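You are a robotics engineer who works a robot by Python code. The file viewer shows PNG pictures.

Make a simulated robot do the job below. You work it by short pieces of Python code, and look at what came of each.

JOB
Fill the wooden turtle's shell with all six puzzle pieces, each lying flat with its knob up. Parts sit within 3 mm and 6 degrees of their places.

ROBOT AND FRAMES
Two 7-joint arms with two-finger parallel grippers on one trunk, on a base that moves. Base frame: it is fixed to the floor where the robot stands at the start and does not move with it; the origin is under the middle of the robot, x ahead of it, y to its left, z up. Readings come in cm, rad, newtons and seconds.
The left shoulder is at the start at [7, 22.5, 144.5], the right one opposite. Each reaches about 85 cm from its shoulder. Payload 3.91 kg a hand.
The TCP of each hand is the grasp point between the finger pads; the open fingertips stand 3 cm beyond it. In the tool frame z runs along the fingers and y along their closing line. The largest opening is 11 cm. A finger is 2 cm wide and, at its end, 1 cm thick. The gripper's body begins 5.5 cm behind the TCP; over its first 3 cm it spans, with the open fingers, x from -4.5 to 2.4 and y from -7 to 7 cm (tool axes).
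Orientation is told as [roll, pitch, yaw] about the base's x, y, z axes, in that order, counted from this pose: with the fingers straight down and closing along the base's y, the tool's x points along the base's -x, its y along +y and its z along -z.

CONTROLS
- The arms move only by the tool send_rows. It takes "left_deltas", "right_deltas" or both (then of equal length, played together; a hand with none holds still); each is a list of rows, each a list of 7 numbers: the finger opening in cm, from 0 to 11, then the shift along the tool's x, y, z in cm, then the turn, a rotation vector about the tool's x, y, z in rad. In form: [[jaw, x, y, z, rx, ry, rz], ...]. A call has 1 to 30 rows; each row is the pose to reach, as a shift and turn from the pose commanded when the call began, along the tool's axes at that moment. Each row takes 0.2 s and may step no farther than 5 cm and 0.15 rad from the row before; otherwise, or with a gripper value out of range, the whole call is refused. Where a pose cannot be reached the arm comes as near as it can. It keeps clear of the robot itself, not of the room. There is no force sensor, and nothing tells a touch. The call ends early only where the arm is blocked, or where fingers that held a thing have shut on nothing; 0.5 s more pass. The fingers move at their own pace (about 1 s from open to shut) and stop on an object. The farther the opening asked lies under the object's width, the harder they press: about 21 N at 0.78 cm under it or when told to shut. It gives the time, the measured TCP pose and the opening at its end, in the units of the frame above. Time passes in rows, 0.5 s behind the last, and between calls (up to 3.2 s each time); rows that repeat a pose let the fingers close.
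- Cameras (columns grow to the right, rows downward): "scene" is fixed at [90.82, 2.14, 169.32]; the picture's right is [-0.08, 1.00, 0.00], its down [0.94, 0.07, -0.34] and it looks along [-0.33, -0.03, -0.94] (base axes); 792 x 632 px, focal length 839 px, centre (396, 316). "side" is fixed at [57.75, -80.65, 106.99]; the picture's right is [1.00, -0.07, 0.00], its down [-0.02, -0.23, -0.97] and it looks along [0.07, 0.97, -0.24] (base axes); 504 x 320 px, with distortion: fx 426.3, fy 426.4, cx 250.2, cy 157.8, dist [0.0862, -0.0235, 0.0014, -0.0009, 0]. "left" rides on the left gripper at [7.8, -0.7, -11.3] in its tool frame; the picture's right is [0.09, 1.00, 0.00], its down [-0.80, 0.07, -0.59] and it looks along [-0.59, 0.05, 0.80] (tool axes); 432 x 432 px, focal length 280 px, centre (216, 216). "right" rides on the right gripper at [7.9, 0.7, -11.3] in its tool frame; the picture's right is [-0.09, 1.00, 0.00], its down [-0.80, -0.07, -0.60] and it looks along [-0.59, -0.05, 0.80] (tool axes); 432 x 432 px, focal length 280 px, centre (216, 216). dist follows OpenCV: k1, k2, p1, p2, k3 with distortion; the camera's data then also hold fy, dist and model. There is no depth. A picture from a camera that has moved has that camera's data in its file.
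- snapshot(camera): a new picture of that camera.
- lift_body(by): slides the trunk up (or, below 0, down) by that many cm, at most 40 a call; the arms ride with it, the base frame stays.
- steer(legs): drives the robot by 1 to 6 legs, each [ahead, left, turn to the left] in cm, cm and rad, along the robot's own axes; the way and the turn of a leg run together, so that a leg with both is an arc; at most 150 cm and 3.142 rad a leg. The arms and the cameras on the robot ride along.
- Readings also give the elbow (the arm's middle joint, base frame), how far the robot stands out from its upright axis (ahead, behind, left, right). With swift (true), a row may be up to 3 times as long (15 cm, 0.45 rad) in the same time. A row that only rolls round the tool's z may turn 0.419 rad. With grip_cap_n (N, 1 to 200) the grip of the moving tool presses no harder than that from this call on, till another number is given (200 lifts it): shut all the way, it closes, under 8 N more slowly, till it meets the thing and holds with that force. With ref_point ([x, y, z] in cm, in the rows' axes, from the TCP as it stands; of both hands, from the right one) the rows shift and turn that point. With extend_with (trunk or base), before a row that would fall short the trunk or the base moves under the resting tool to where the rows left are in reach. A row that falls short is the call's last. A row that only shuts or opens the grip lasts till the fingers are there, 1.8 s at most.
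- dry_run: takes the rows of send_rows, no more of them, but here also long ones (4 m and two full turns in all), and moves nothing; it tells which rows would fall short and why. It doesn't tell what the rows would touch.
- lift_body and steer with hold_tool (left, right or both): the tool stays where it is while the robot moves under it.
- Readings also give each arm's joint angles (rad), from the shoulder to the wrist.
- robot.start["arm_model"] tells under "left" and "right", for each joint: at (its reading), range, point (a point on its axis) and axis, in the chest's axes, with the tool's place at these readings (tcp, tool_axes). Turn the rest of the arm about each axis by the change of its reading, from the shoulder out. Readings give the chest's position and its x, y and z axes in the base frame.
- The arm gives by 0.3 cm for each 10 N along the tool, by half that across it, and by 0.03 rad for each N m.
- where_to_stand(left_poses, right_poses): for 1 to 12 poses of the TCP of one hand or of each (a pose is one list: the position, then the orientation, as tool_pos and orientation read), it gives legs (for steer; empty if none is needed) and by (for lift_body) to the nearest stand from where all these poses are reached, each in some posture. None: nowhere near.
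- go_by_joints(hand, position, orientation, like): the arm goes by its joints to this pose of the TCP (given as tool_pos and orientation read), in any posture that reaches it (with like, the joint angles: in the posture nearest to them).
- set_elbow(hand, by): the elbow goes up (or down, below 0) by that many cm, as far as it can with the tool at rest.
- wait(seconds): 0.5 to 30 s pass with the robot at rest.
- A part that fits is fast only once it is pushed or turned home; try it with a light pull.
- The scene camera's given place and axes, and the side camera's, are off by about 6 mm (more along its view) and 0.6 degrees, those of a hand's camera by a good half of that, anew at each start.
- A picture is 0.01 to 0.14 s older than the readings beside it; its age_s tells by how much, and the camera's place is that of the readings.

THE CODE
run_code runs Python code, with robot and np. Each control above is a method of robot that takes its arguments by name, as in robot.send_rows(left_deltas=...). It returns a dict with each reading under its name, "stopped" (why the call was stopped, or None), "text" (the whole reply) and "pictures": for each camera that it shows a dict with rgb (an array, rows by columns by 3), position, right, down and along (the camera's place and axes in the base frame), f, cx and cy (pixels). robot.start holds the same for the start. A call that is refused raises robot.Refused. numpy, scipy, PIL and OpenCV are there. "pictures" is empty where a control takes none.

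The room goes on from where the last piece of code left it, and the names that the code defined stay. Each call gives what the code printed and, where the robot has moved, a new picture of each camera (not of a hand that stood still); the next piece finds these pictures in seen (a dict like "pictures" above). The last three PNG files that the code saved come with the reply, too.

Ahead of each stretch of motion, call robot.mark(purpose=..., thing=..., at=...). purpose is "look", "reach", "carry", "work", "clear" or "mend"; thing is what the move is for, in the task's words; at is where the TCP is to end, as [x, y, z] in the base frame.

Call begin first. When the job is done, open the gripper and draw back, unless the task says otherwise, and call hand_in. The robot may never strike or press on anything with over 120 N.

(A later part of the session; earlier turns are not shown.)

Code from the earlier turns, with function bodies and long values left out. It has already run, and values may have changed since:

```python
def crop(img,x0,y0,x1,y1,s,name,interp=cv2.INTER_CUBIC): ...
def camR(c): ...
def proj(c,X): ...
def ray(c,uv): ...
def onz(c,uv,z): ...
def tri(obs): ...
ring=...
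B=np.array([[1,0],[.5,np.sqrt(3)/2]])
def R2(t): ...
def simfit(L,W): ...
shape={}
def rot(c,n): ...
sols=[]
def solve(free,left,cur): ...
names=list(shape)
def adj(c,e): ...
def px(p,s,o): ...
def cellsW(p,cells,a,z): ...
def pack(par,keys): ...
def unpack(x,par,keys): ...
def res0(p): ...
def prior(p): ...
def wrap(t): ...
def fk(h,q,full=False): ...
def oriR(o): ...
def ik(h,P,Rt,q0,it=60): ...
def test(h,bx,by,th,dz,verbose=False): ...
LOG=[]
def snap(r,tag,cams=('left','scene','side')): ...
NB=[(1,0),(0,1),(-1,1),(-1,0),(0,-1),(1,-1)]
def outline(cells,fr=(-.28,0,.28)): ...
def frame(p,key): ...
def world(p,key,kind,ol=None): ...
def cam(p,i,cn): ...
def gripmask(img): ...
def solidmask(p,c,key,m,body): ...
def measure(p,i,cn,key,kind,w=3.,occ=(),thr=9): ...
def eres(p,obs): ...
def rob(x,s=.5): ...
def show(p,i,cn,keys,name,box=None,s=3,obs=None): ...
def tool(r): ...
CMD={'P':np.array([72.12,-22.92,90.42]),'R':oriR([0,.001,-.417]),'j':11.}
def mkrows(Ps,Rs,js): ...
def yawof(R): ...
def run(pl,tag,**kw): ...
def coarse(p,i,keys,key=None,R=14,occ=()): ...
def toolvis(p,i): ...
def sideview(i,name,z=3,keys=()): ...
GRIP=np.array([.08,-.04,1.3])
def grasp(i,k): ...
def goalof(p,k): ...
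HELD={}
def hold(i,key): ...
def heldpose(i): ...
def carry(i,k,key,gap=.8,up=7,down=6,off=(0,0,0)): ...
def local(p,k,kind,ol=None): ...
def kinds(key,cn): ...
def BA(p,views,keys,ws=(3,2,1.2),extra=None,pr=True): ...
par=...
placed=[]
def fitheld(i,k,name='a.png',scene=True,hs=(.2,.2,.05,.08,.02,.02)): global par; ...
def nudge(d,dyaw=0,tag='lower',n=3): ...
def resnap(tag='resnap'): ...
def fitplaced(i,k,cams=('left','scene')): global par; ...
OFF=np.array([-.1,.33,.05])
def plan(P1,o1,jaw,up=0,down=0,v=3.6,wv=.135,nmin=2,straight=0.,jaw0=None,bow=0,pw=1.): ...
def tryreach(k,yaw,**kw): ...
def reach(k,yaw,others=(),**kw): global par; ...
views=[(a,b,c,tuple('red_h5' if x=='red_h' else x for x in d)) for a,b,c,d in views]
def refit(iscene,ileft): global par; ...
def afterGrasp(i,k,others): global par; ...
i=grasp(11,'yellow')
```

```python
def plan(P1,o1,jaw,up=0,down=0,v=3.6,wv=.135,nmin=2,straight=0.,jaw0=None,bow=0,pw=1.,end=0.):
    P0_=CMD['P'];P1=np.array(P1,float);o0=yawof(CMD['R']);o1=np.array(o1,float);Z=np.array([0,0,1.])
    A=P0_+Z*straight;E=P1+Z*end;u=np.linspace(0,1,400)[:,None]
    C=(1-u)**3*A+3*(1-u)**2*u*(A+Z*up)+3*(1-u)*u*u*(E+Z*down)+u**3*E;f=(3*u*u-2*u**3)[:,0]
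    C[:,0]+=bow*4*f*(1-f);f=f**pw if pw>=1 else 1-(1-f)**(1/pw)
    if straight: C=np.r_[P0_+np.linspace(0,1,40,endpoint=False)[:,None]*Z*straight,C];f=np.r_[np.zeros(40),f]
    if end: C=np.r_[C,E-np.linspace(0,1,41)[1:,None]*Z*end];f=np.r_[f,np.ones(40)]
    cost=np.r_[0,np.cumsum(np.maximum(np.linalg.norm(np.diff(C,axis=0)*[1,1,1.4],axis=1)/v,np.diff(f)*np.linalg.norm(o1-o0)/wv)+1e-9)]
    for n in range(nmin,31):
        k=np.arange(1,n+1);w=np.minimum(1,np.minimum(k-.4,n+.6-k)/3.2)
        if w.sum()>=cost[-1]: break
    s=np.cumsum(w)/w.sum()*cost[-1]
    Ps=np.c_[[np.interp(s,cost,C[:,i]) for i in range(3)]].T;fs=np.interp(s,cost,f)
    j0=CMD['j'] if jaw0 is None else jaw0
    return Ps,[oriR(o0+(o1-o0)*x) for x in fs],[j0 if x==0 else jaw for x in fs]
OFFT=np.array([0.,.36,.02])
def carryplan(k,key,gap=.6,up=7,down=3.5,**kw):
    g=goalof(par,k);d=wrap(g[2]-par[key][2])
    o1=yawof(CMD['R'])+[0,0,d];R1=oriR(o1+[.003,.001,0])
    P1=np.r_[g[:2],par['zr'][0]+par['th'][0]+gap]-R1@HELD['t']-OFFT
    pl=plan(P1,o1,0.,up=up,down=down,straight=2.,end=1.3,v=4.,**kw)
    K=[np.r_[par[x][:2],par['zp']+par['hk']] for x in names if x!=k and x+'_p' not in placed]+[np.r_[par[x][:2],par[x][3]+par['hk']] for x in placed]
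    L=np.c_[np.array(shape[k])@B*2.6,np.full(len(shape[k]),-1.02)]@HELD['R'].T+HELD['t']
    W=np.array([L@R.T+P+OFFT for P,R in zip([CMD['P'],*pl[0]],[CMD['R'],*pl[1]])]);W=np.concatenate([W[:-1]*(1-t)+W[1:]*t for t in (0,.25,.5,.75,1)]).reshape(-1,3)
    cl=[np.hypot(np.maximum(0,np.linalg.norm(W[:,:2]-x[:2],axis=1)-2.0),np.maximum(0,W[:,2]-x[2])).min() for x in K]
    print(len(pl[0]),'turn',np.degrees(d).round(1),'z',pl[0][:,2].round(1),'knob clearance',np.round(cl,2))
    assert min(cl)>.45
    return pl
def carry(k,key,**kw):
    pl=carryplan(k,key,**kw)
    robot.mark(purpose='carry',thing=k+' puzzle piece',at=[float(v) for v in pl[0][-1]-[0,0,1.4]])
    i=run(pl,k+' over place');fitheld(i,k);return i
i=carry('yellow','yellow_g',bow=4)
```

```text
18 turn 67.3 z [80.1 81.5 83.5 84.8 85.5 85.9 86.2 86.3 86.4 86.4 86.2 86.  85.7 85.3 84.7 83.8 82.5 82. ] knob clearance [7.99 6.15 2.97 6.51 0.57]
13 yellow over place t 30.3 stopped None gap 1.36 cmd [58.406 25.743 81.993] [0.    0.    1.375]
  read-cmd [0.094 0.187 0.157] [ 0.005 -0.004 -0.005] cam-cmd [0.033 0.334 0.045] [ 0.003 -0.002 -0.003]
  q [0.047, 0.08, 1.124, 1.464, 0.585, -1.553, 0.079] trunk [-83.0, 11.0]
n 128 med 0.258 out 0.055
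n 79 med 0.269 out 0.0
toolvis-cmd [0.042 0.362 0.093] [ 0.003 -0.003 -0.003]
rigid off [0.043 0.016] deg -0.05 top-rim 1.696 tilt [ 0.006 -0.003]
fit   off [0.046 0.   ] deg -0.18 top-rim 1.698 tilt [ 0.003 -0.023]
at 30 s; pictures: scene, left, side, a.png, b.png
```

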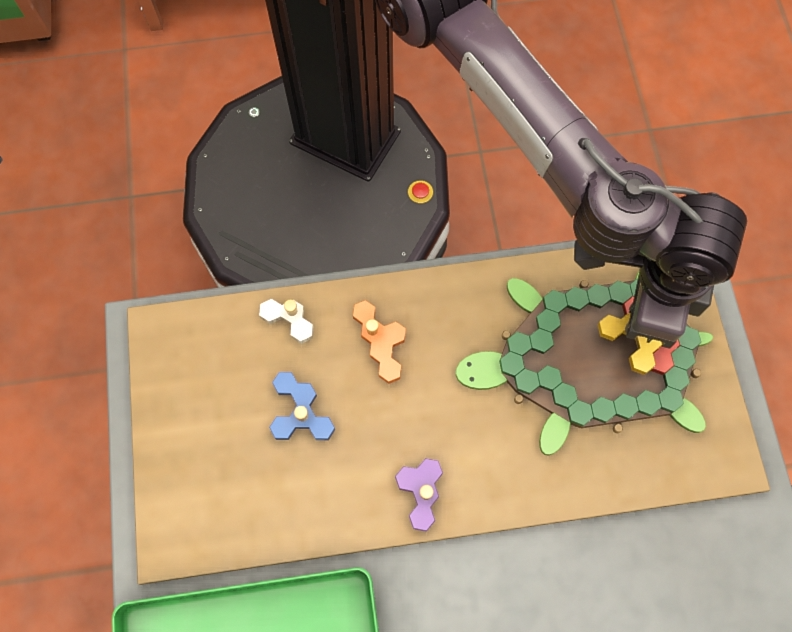

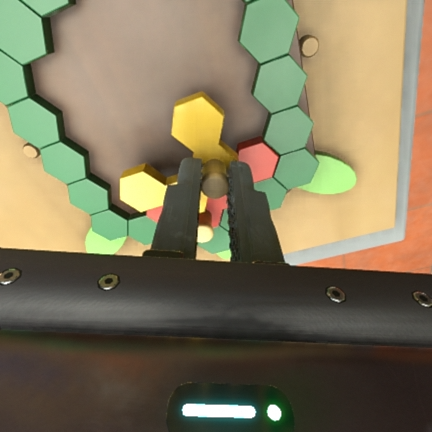

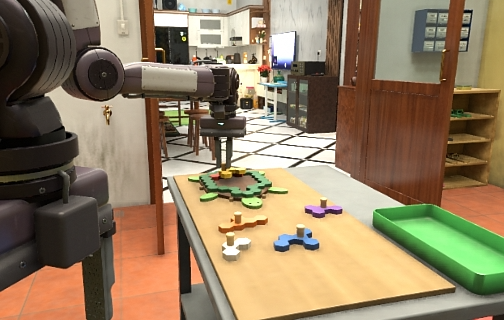

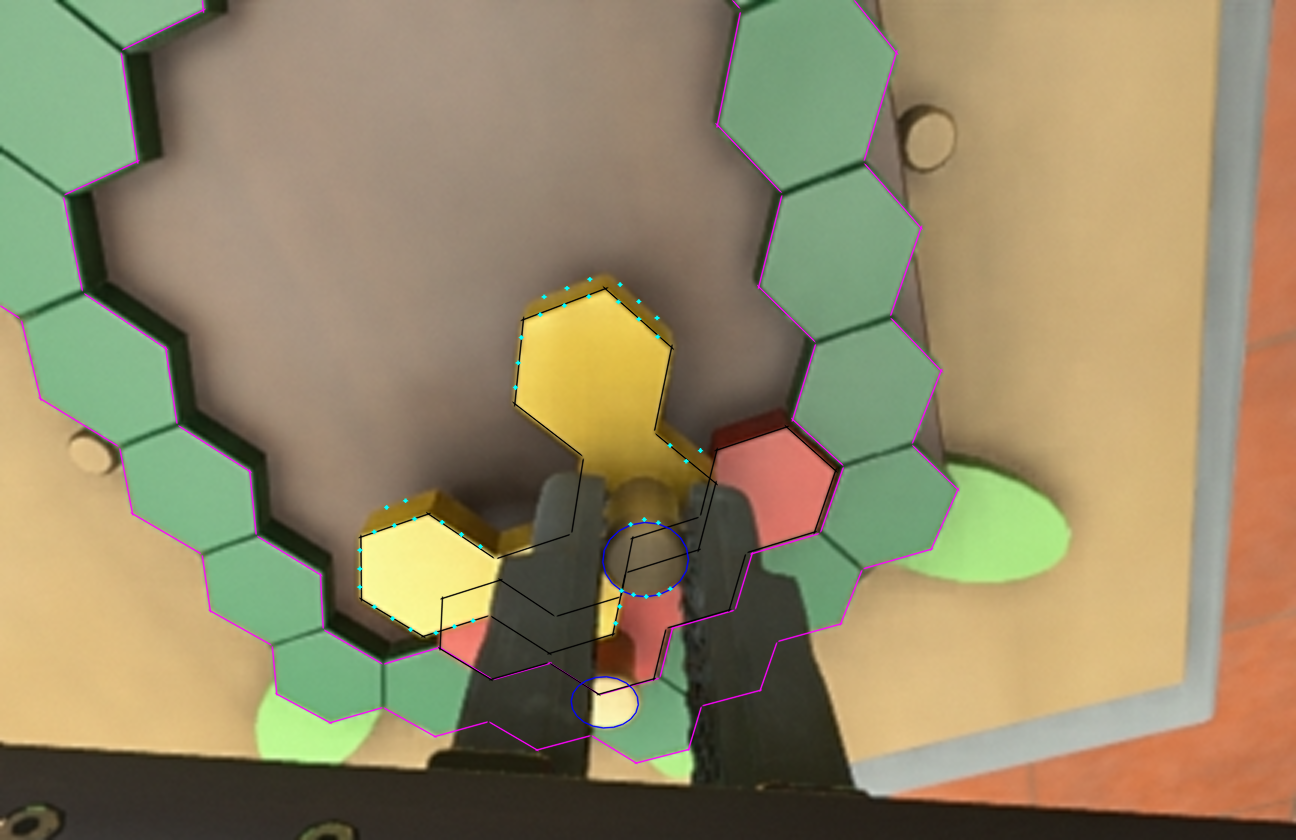

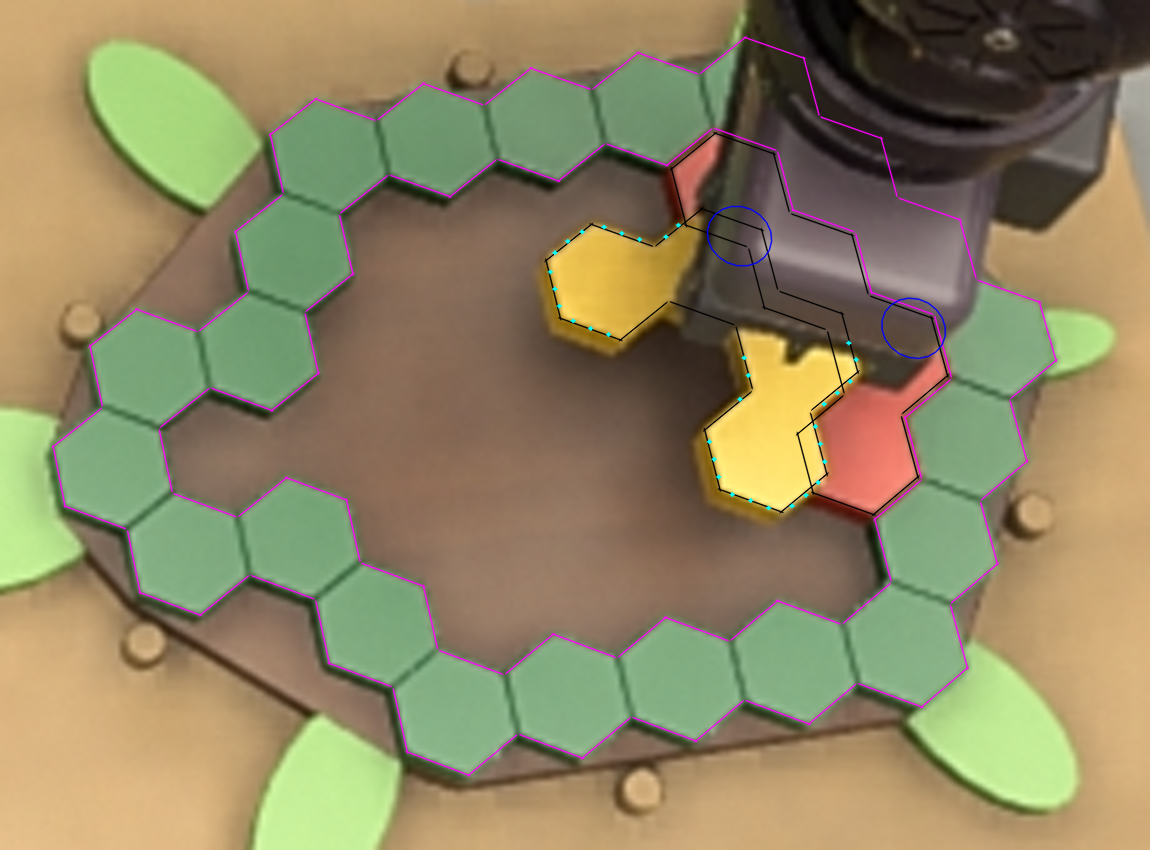

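```python
i=nudge([-.04,-.01,-1.4],dyaw=.002,n=4)
fitheld(i,'yellow')
```

```text
14 lower t 31.4 stopped None gap 1.36 cmd [58.366 25.733 80.593] [0.    0.    1.377]
  read-cmd [0.094 0.197 0.007] [ 0.005 -0.002 -0.007] cam-cmd [0.063 0.349 0.004] [ 0.004 -0.    -0.006]
  q [0.07, 0.073, 1.148, 1.421, 0.569, -1.506, 0.07] trunk [-83.0, 11.0]
n 92 med 0.242 out 0.043
n 85 med 0.289 out 0.012
toolvis-cmd [0.027 0.289 0.015] [ 0.004  0.001 -0.005]
rigid off [-0.018 -0.081] deg -0.06 top-rim 0.218 tilt [ 0.001 -0.001]
fit   off [-0.015 -0.087] deg -0.23 top-rim 0.214 tilt [-0.    -0.021]
at 31 s; pictures: scene, left, side, a.png, b.png
```

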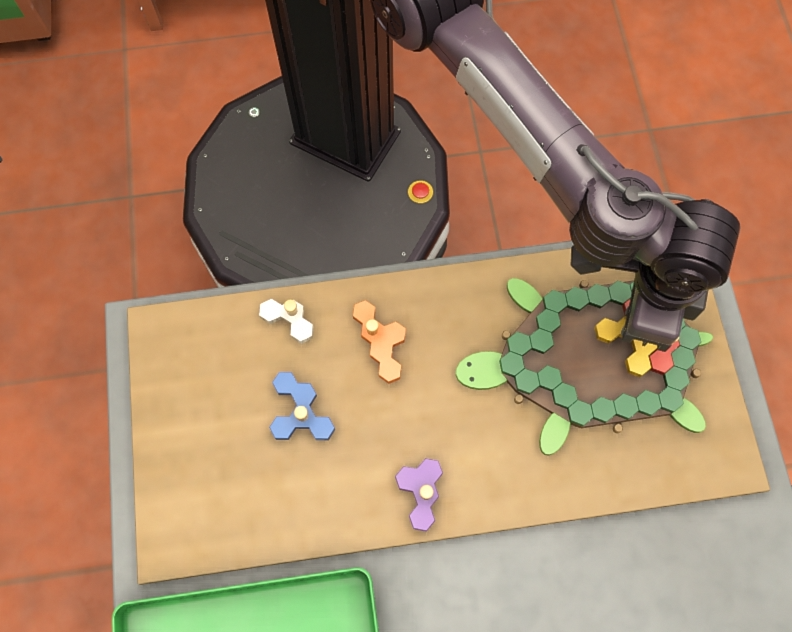

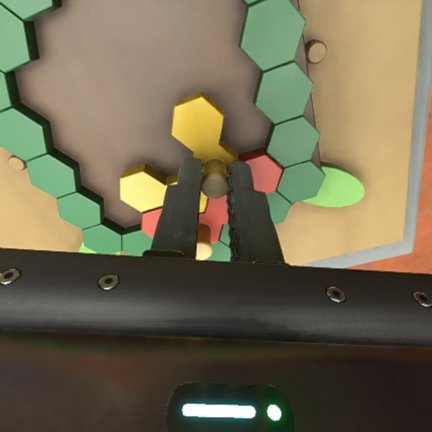

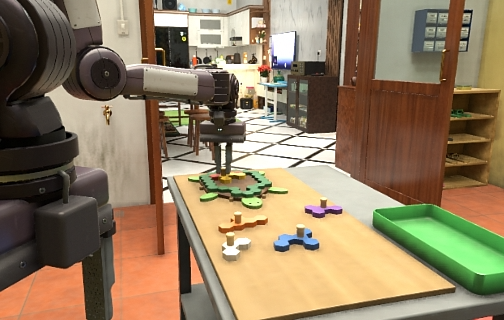

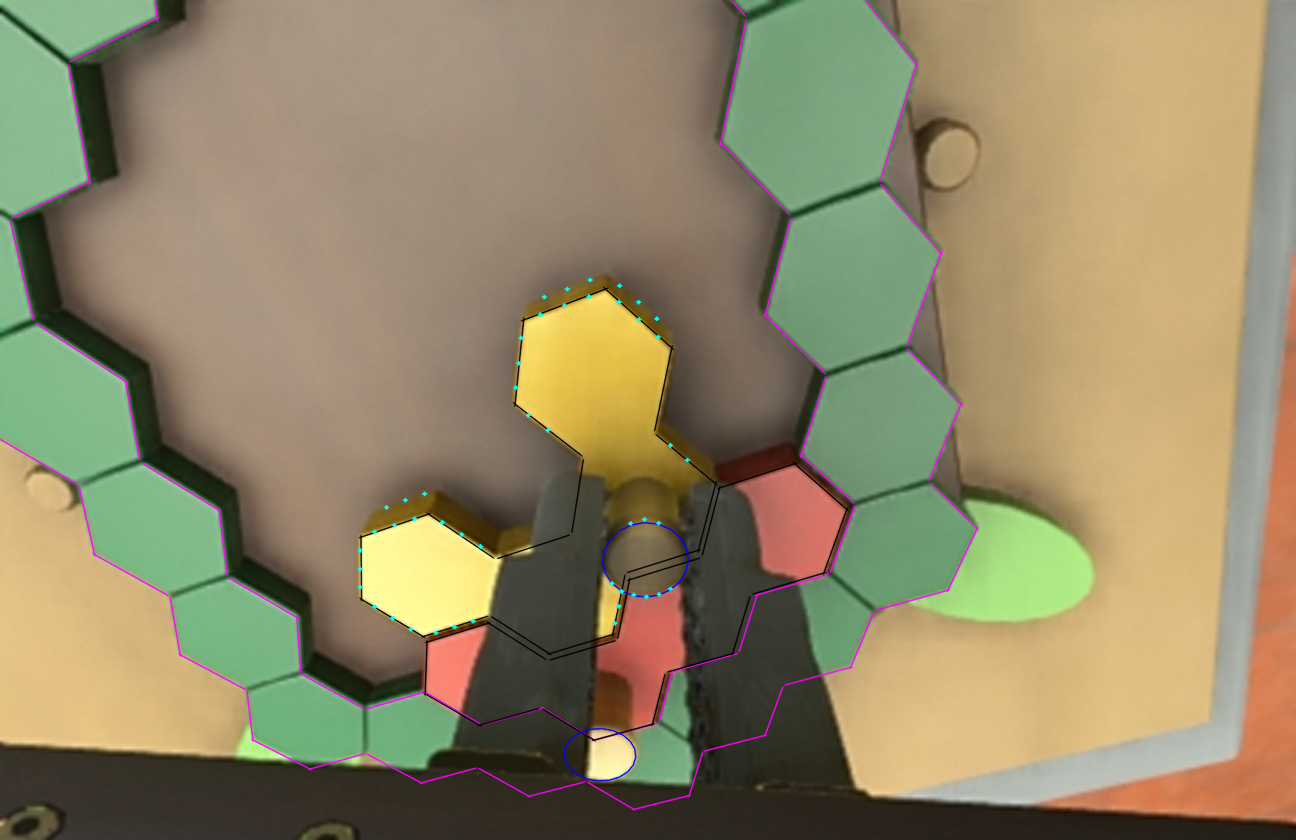

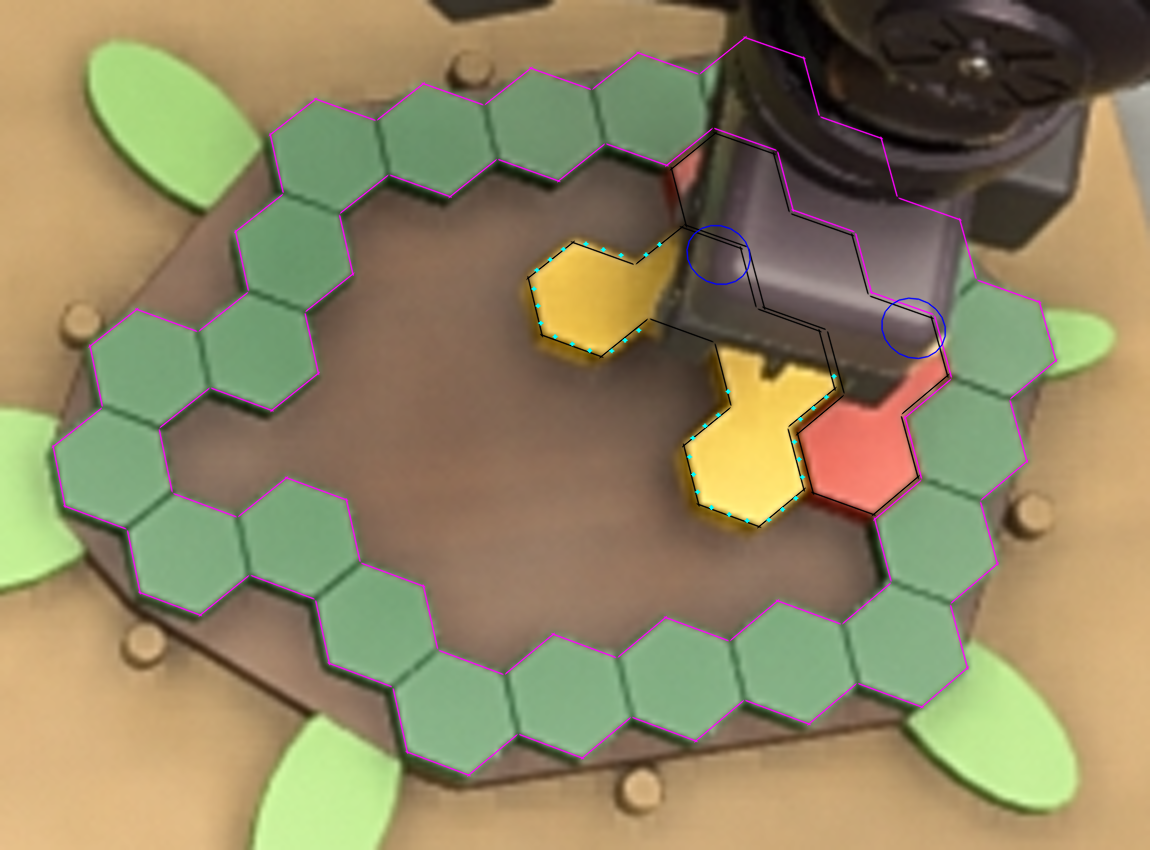

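```python
i=nudge([.04,.13,0],dyaw=.002,n=1,tag='snug')
fitheld(i,'yellow')
```

```text
15 snug t 31.9 stopped None gap 1.36 cmd [58.406 25.863 80.593] [0.    0.    1.379]
  read-cmd [0.114 0.247 0.137] [ 0.006 -0.001  0.002] cam-cmd [-0.052  0.223  0.061] [ 0.005 -0.     0.001]
  q [0.072, 0.079, 1.15, 1.415, 0.572, -1.506, 0.075] trunk [-83.0, 11.0]
n 91 med 0.273 out 0.044
n 85 med 0.169 out 0.012
toolvis-cmd [-0.001  0.309  0.018] [0.005 0.001 0.002]
rigid off [-0.006  0.071] deg 0.46 top-rim 0.221 tilt [ 0.002 -0.001]
fit   off [0.003 0.066] deg 0.21 top-rim 0.205 tilt [-0.001 -0.022]
at 32 s; pictures: scene, side, a.png, b.png
```

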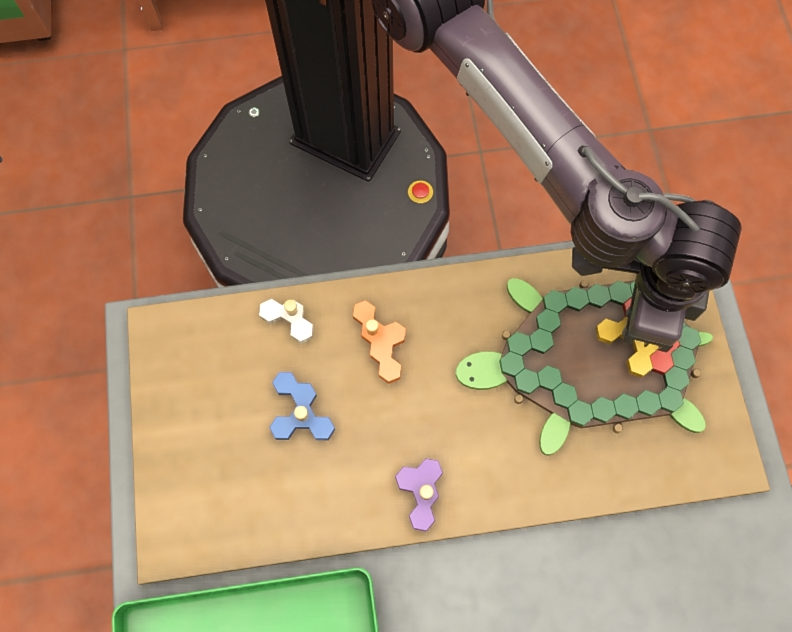

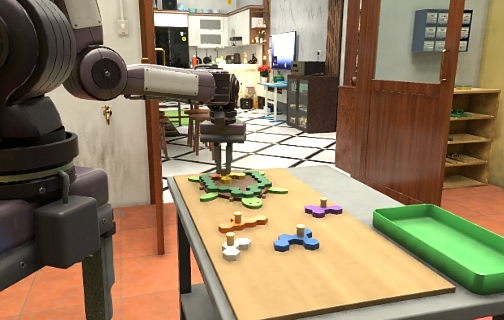

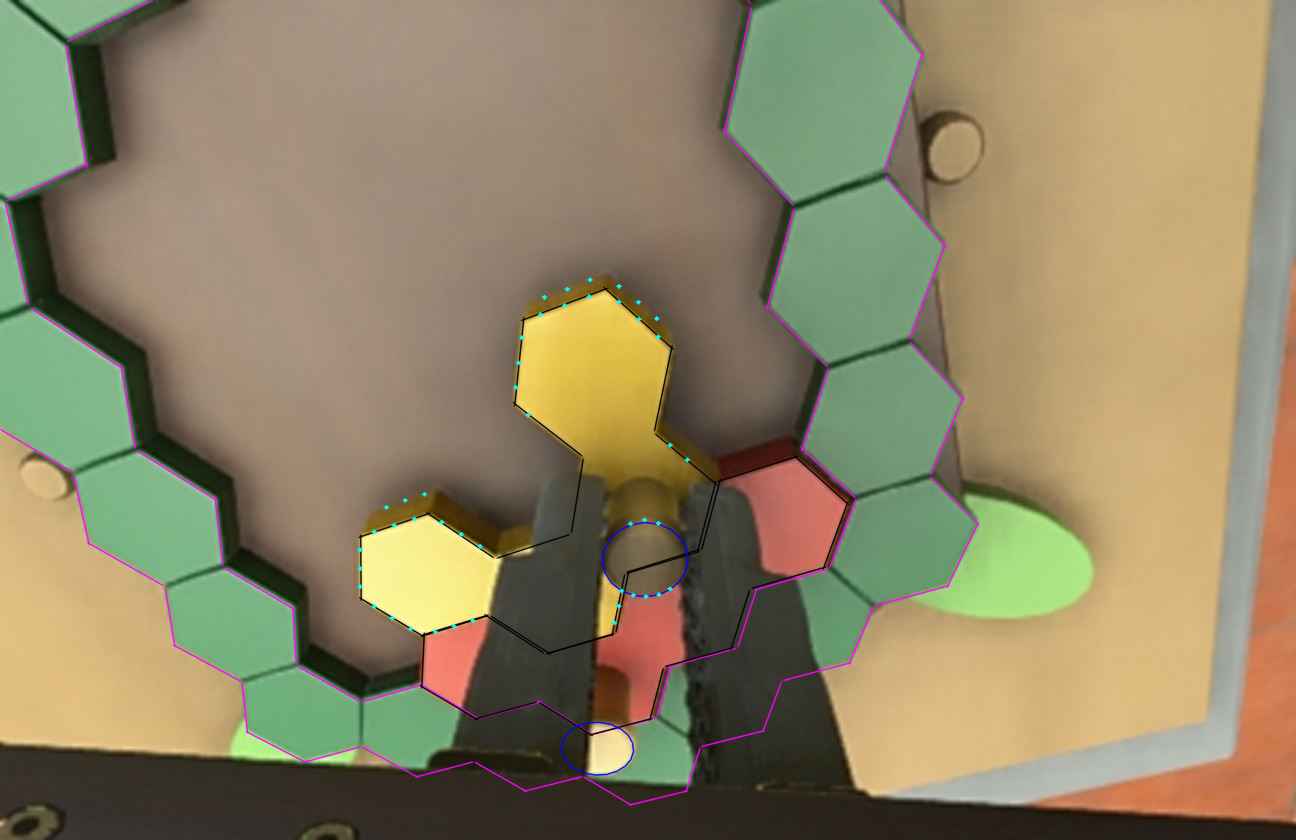

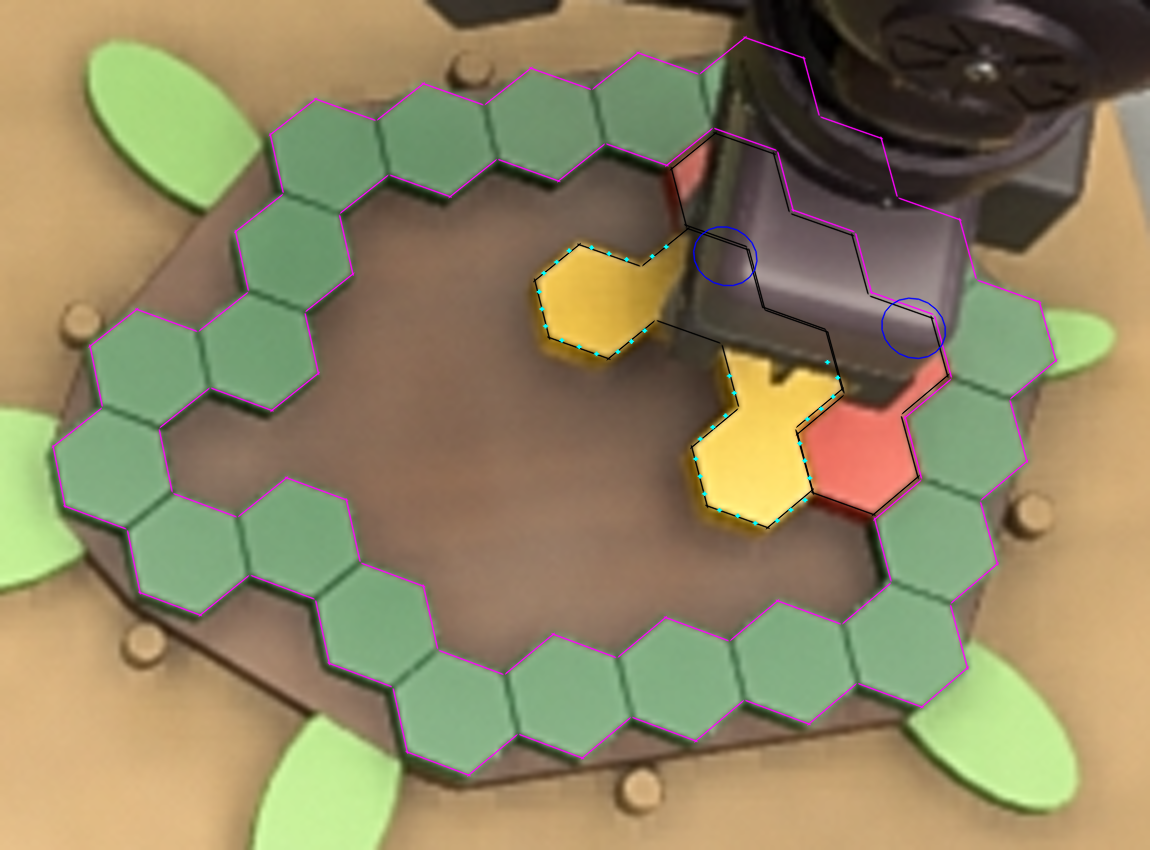

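```python
def release(k):
    robot.mark(purpose='clear',thing=k+' puzzle piece',at=[float(v) for v in CMD['P']+[0,0,3]])
    i=run(([CMD['P']],[CMD['R']],[2.8]),'release '+k);fitplaced(i,k)
    h=par[k+'_p'];g=goalof(par,k)
    assert np.linalg.norm(h[:2]-g[:2])<.15 and abs(wrap(h[2]-g[2]))<.025 and h[3]-par['zr'][0]<.33 and np.abs(h[4:]).max()<.035
    placed.append(k+'_p');return i
ir=release('yellow')
OFF=np.array([-.03,.33,.02])
i=reach('blue',1.45,bow=4)
refit(i,ir)
show(par,i,'scene',['T']+placed,'b.png',box=(490,270,720,440),s=5);show(par,ir,'left',['T']+placed,'c.png')
```

```text
16 release yellow t 32.7 stopped None gap 2.84 cmd [58.406 25.863 80.593] [0.    0.    1.379]
  read-cmd [0.124 0.217 0.127] [ 0.003  0.    -0.003] cam-cmd [0.017 0.364 0.143] [0.001 0.002 0.002]
  q [0.073, 0.077, 1.154, 1.417, 0.571, -1.504, 0.072] trunk [-83.0, 11.0]
n 107 med 0.344 out 0.075
n 95 med 0.176 out 0.021
off [0.007 0.114] deg 0.18 top-rim 0.133 tilt [-0.001 -0.01 ]
15 [81.106 82.476 84.118 84.985 85.451 85.711 85.825 85.813 85.678 85.406 84.966 84.275 83.352 82.378 81.88 ]
17 blue hover t 36.0 stopped None gap 3.15 cmd [ 71.613 -11.05   81.88 ] [0.   0.   1.45]
  read-cmd [0.037 0.27  0.17 ] [ 0.002 -0.001  0.001] cam-cmd [0.109 0.358 0.012] [ 0.002 -0.    -0.   ]
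  q [0.211, -0.021, 0.126, 1.328, 0.904, -1.511, 0.846] trunk [-83.0, 11.0]
(np.float64(672.8679156555683), -1, 0)
n17 [ 0.124  0.061 -0.077 -0.     0.001  0.   ]
blue [ 71.614 -10.804  -3.078] +- [0.004 0.004 0.001]
n 416 med 0.169 out 0.007
toolvis-cmd [-0.025  0.366  0.111] [ 0.003 -0.     1.45 ] knob top in tool [ 0.117 -0.05   3.676]
n 402 med 0.165 out 0.022
 scene only red_p [0.038 0.023] 0.12
 scene only yellow_p [0.005 0.129] 0.02
n 577 med 0.199 out 0.026
T [63.835 12.572  1.798] n [-0.034 -0.096  0.051  0.003  0.002 -0.   ]
red_p [0.021 0.028] 0.03 [0.186]
yellow_p [0.004 0.115] 0.25 [0.188]
at 36 s; pictures: scene, left, side, a.png, b.png, c.png
```

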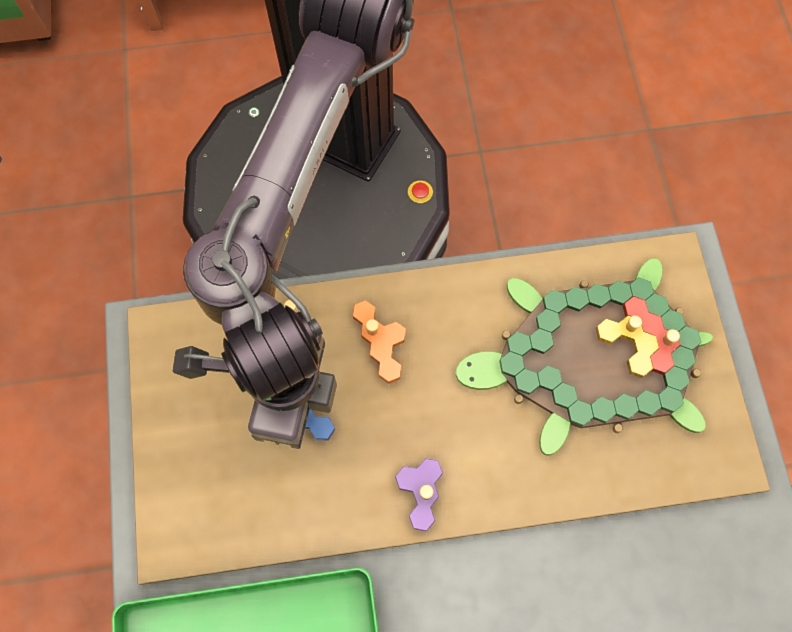

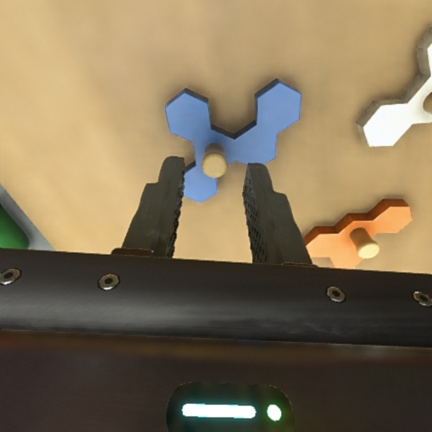

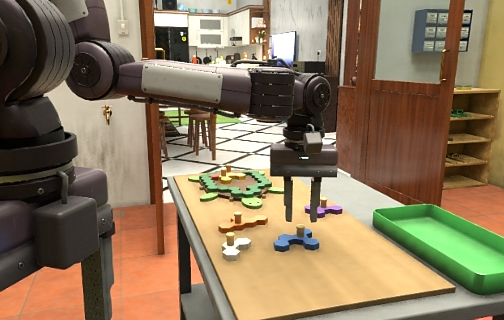

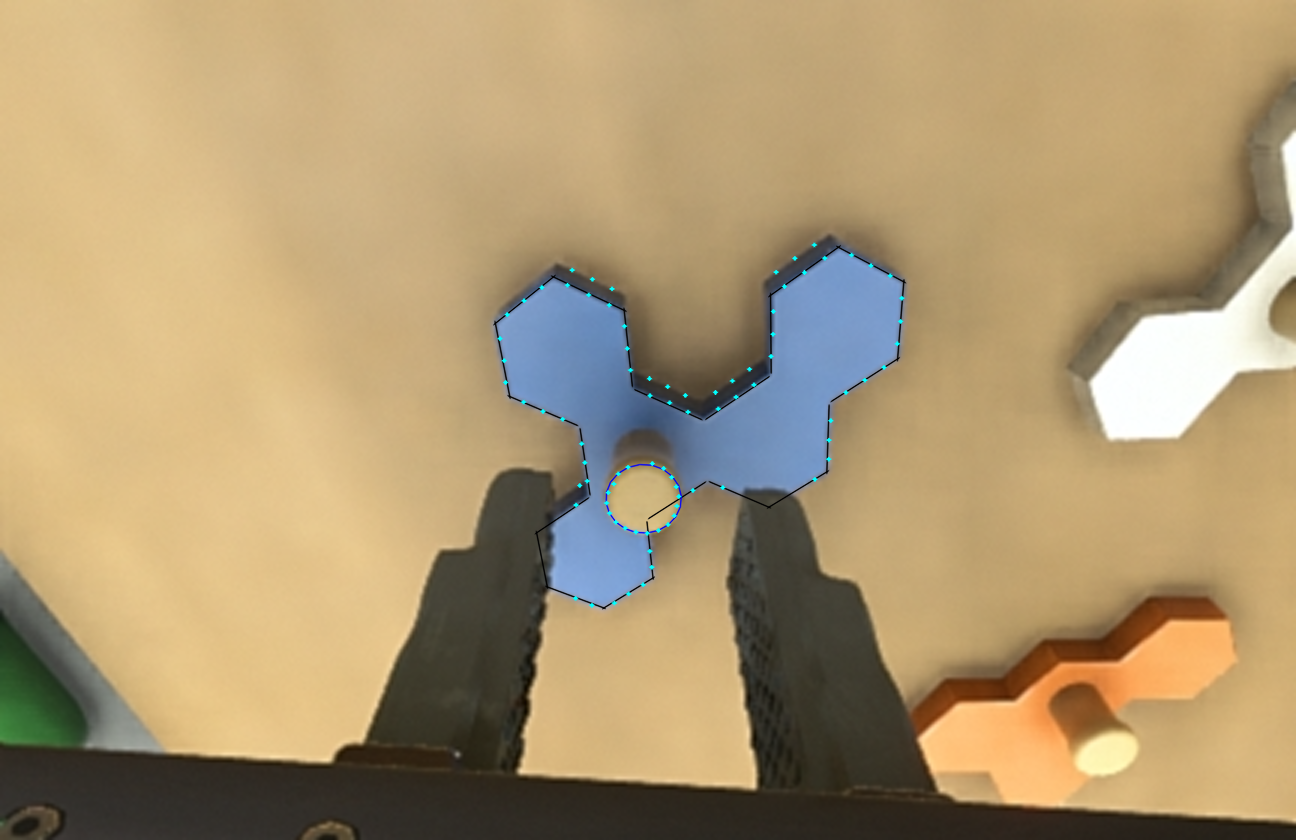

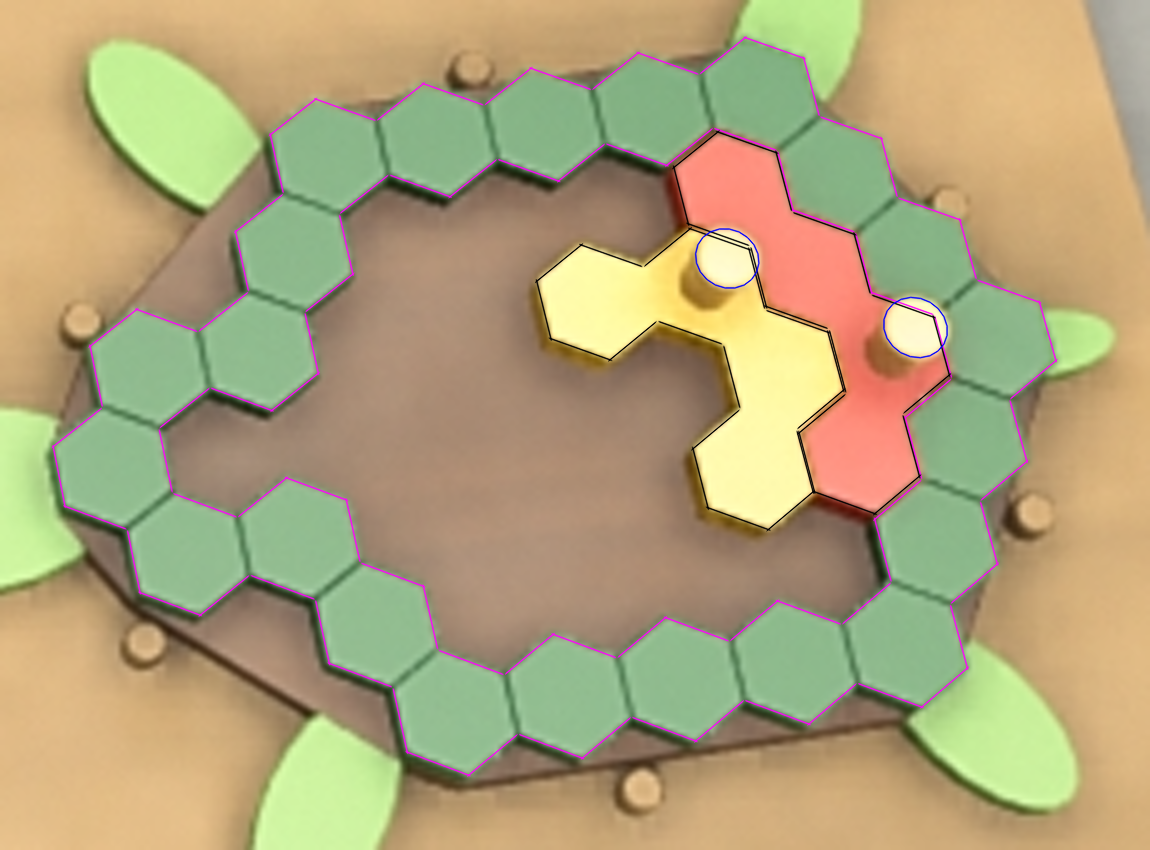

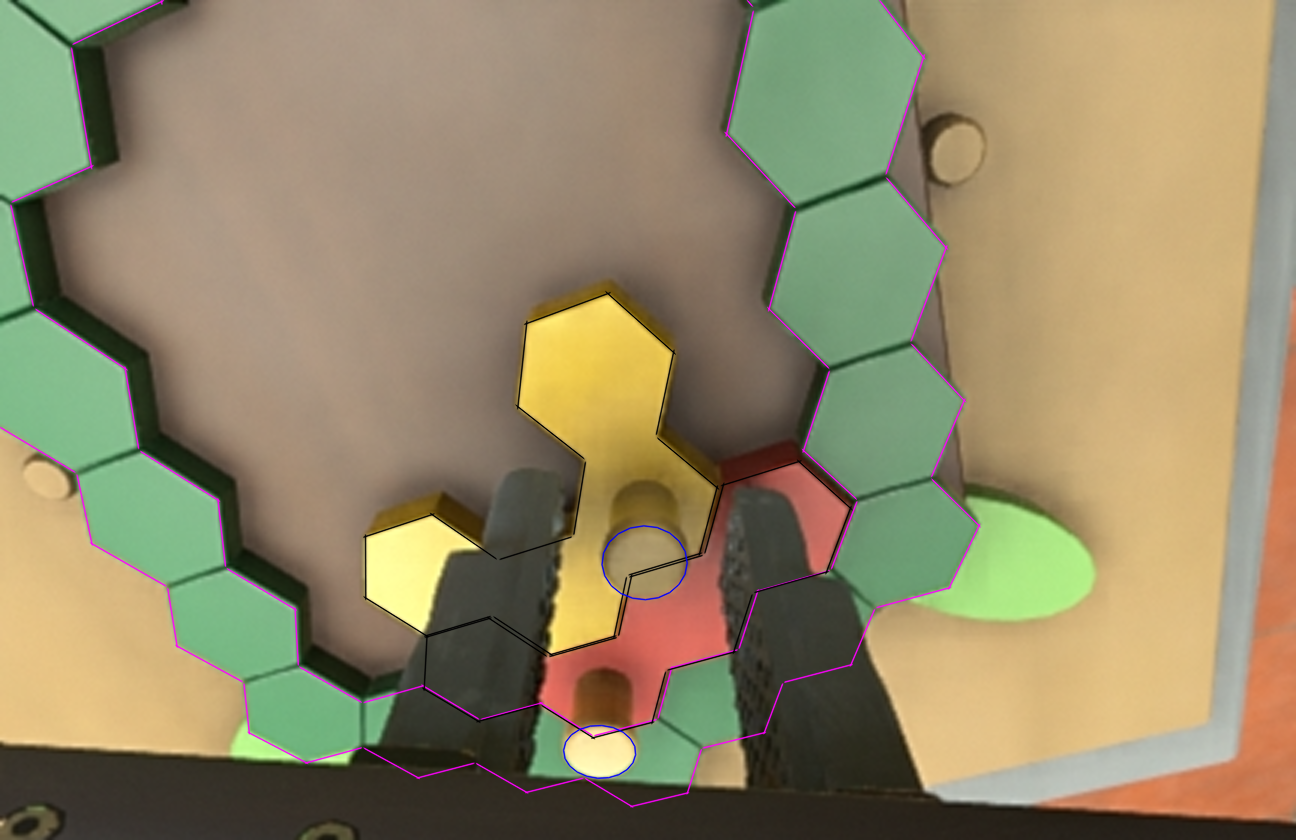

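```python
from scipy.optimize import linprog
def contacts(k,cp=.1,crim=.085):
    g=goalof(par,k);a=par['a'][0];Rt=R2(par['T'][2]);A=[];b=[];L=[]
    own={c:'T' for c in ring}
    for x in placed: own.update({c:x for c in sols[0][x[:-2]][2]})
    for c in sols[0][k][2]:
        for d in NB:
            o=own.get((c[0]+d[0],c[1]+d[1]))
            if o is None or o==k+'_p': continue
            n=Rt@(np.array(d)@B);t=np.array([-n[1],n[0]])
            for f in (-.5,.5):
                X=par['T'][:2]+Rt@(np.array(c)@B)*a+a*(.5*n+t*f/np.sqrt(3));r=X-g[:2]
                if o=='T': s=crim
                else:
                    go=goalof(par,o[:-2]);ro=X-go[:2];s=cp+n@(par[o][:2]-go[:2]+wrap(par[o][2]-go[2])*np.array([-ro[1],ro[0]]))
                A.append([n[0],n[1],n@[-r[1],r[0]]]);b.append(s);L.append((o,c,round(np.degrees(np.arctan2(n[1],n[0])))))
    return np.array(A),np.array(b),L
def best(k):
    A,b,L=contacts(k)
    from scipy.optimize import minimize
    o=minimize(lambda x:np.log(np.exp((A@(x*[1,1,.25])-b)/.015).sum())*.015+1.5*x@x,np.zeros(3));x=o.x*[1,1,.25]
    print('best off',x[:2],'deg',np.degrees(x[2]).round(2),'margin',(b-A@x).min().round(3))
    if k+'_h' in par:
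        g=goalof(par,k);h=par[k+'_h'];y=np.r_[h[:2]-g[:2],wrap(h[2]-g[2])];m=b-A@y;j=np.argsort(m)[:3]
        print('need',(x-y).round(4),'margins now',m[j],[L[q] for q in j])
    return x
best('blue')
i=grasp(17,'blue');afterGrasp(i,'blue',['white','orange'])
assert 1.2<LOG[i]['r']['left_finger_gap']<1.5
OFFT=np.array([0.02,.29,.05])
i=carry('blue','blue_g',gap=.9,bow=3);best('blue')
```

```text
best off [0.012 0.029] deg -0.22 margin 0.04
delta [-0.001 -0.037 -2.376]
18 blue grasp t 37.8 stopped None gap 1.35 cmd [ 71.612 -11.087  79.504] [0.   0.   1.45]
  read-cmd [ 0.058  0.327 -0.014] [ 0.002  0.001 -0.001] cam-cmd [-0.009  0.286  0.055] [0.002 0.002 0.002]
  q [0.23, -0.075, 0.208, 1.257, 0.846, -1.414, 0.841] trunk [-83.0, 11.0]
(np.float64(925.9248119378436), 0, 0)
n18 [ 0.047  0.015  0.01  -0.001 -0.     0.001]
blue_g [ 71.562 -10.761  -3.073] +- [0.016 0.019 0.002]
n 108 med 0.248 out 0.009
toolvis-cmd [-0.055  0.316  0.062] [0.003 0.001 0.001] moved [-0.052  0.043  0.005]
in tool [-0.013 -0.013  3.214] [100.804  -0.044  -0.165]
23 turn -140.9 z [80.  81.4 83.4 84.5 85.1 85.5 85.8 86.1 86.2 86.3 86.4 86.4 86.4 86.3 86.2 86.1 85.9 85.6 85.3 84.8 84.  82.7 82.2] knob clearance [6.75 5.52 5.03 3.18 0.62]
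Traceback (most recent call last):
  File "code31", line 32, in <module>
    i=carry('blue','blue_g',gap=.9,bow=3);best('blue')
  File "code27", line 33, in carry
    i=run(pl,k+' over place');fitheld(i,k);return i
  File "code12", line 5, in run
    if d['text']!='every row is in reach': raise RuntimeError(d['text'])
                                           ^^^^^^^^^^^^^^^^^^^^^^^^^^^^^
RuntimeError: left hand would fall short: row 13, 14, 15, 16, 17, 18, 19, 20, 21, 22, 23 (row 13: the arm would meet the robot's body; short by 1.0 cm and 0.07 rad; another posture of the arm reaches the last pose; with extend_with the robot looks for a place from which the rows are in reach)
at 38 s; pictures: scene, left, side, a.png
```

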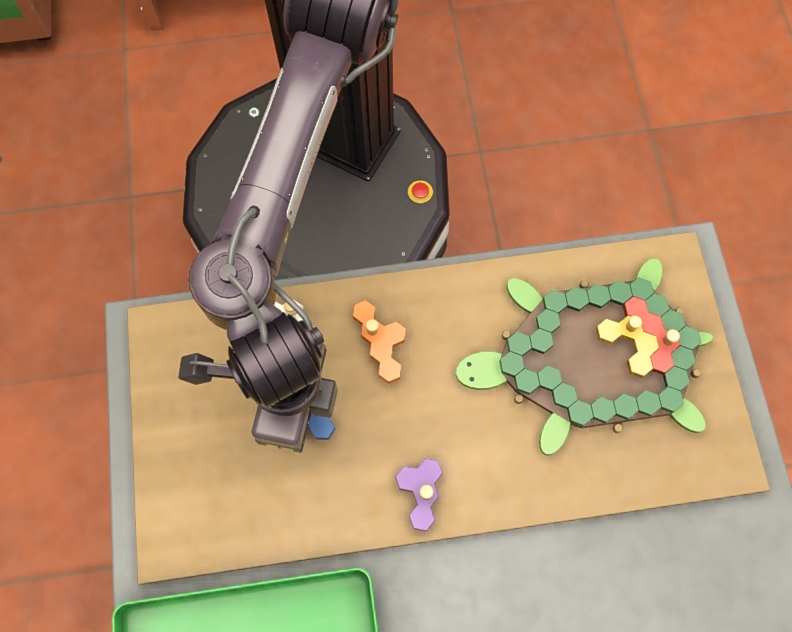

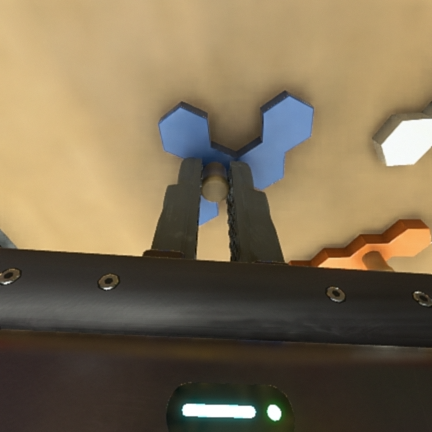

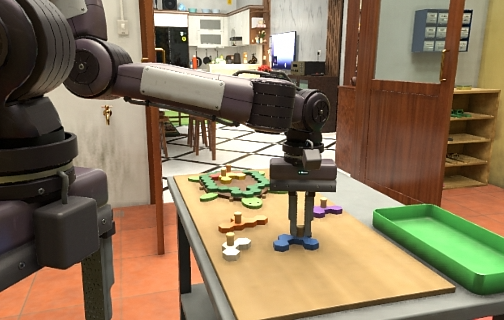

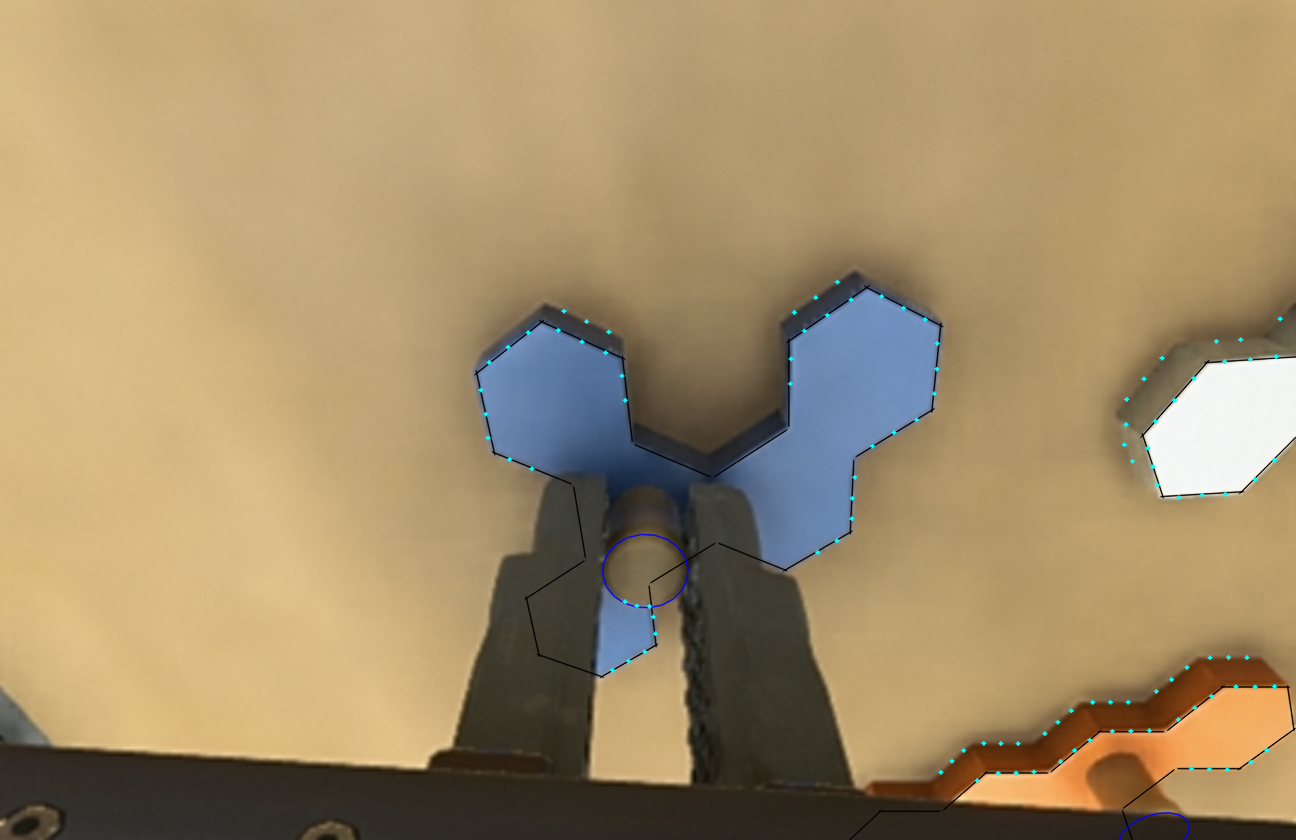

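```python
import io,contextlib
print(LOG[-1]['r']['left_elbow'])
def trycarry(k,key,**kw):
    try:
        with contextlib.redirect_stdout(io.StringIO()): pl=carryplan(k,key,**kw)
    except AssertionError: return 'knob'
    Ps=list(pl[0])+[pl[0][-1]-[0,0,.6],pl[0][-1]-[0,0,1.8]];Rs=pl[1]+[pl[1][-1]]*2
    t=robot.dry_run(left_deltas=mkrows(Ps,Rs,[0]*len(Ps)))['text'];return str(len(pl[0]))+' '+t[:150]
for bow in (0,3,7,11):
    for pw in (.4,1,2): print(bow,pw,trycarry('blue','blue_g',gap=.9,bow=bow,pw=pw))
```

```text
[38.08, -7.89, 104.65]
0 0.4 25 left hand would fall short: row 14, 15, 16, 17, 18, 19, 20, 21, 22, 23, 24, 25, 26, 27 (row 14: the arm would meet the robot's body; short by 0.7 cm a
0 1 23 left hand would fall short: row 13, 14, 15, 16, 17, 18, 19, 20, 21, 22, 23, 24, 25 (row 13: the arm would meet the robot's body; short by 2.0 cm and 0
0 2 25 left hand would fall short: row 14, 15, 16, 17, 18, 19, 20, 21, 22, 23, 24, 25, 26, 27 (row 14: the arm would meet the robot's body; short by 1.2 cm a
3 0.4 25 left hand would fall short: row 15, 16, 17, 18, 19, 20, 21, 22, 23, 24, 25, 26, 27 (row 15: the arm would meet the robot's body; short by 1.6 cm and 0
3 1 23 left hand would fall short: row 13, 14, 15, 16, 17, 18, 19, 20, 21, 22, 23, 24, 25 (row 13: the arm would meet the robot's body; short by 1.0 cm and 0
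3 2 25 left hand would fall short: row 15, 16, 17, 18, 19, 20, 21, 22, 23, 24, 25, 26, 27 (row 15: the arm would meet the robot's body; short by 1.4 cm and 0
7 0.4 26 every row is in reach
7 1 23 every row is in reach
7 2 25 every row is in reach
11 0.4 26 every row is in reach
11 1 23 every row is in reach
11 2 25 every row is in reach
at 38 s; pictures: scene, side
```

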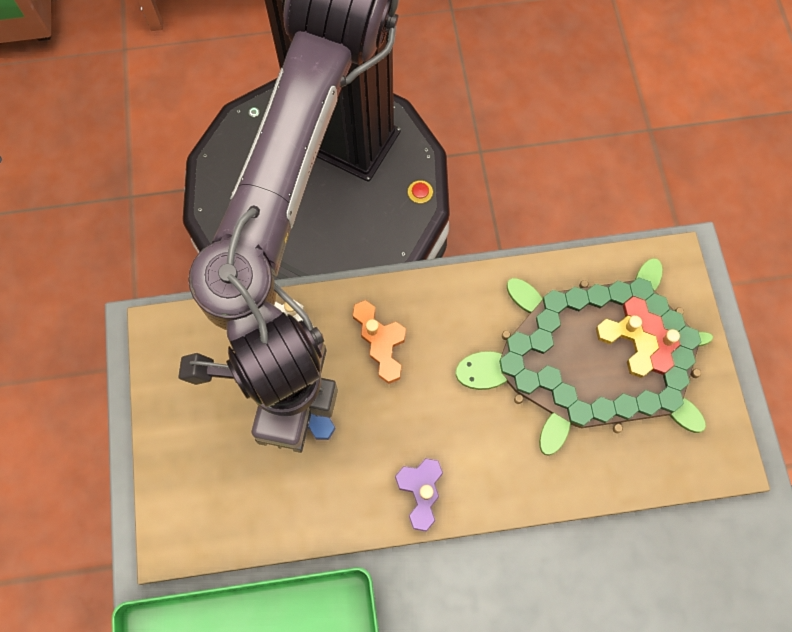

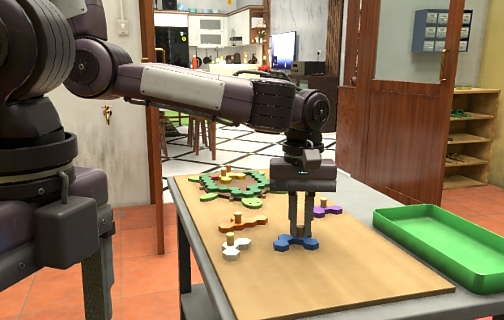

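```python
i=carry('blue','blue_g',gap=.9,bow=8);best('blue')
```

```text
23 turn -140.9 z [80.  81.4 83.4 84.5 85.1 85.5 85.8 86.1 86.2 86.3 86.4 86.4 86.4 86.3 86.2 86.1 85.9 85.6 85.3 84.8 84.  82.7 82.2] knob clearance [6.75 8.08 3.66 3.18 0.62]
19 blue over place t 42.8 stopped None gap 1.35 cmd [63.374 24.174 82.151] [ 0.    0.   -1.01]
  read-cmd [-0.104  0.306 -0.241] [-0.007  0.     0.001] cam-cmd [-0.095  0.34  -0.128] [-0.005 -0.001  0.004]
  q [0.051, 0.171, 1.196, 1.365, -0.555, -1.541, -1.234] trunk [-83.0, 11.0]
n 222 med 0.327 out 0.05
n 51 med 0.36 out 0.039
toolvis-cmd [-0.09   0.273 -0.139] [-0.004  0.     0.005]
rigid off [-0.126 -0.031] deg 0.26 top-rim 1.735 tilt [-0.004  0.005]
fit   off [-0.166  0.003] deg -0.36 top-rim 1.83 tilt [-0.025  0.021]
best off [0.012 0.029] deg -0.22 margin 0.04
need [0.178 0.026 0.003] margins now [-0.104 -0.104 -0.088] [('yellow_p', (5, 0), -137), ('yellow_p', (7, -2), -137), ('yellow_p', (5, 0), -137)]
at 43 s; pictures: scene, left, side, a.png, b.png
```

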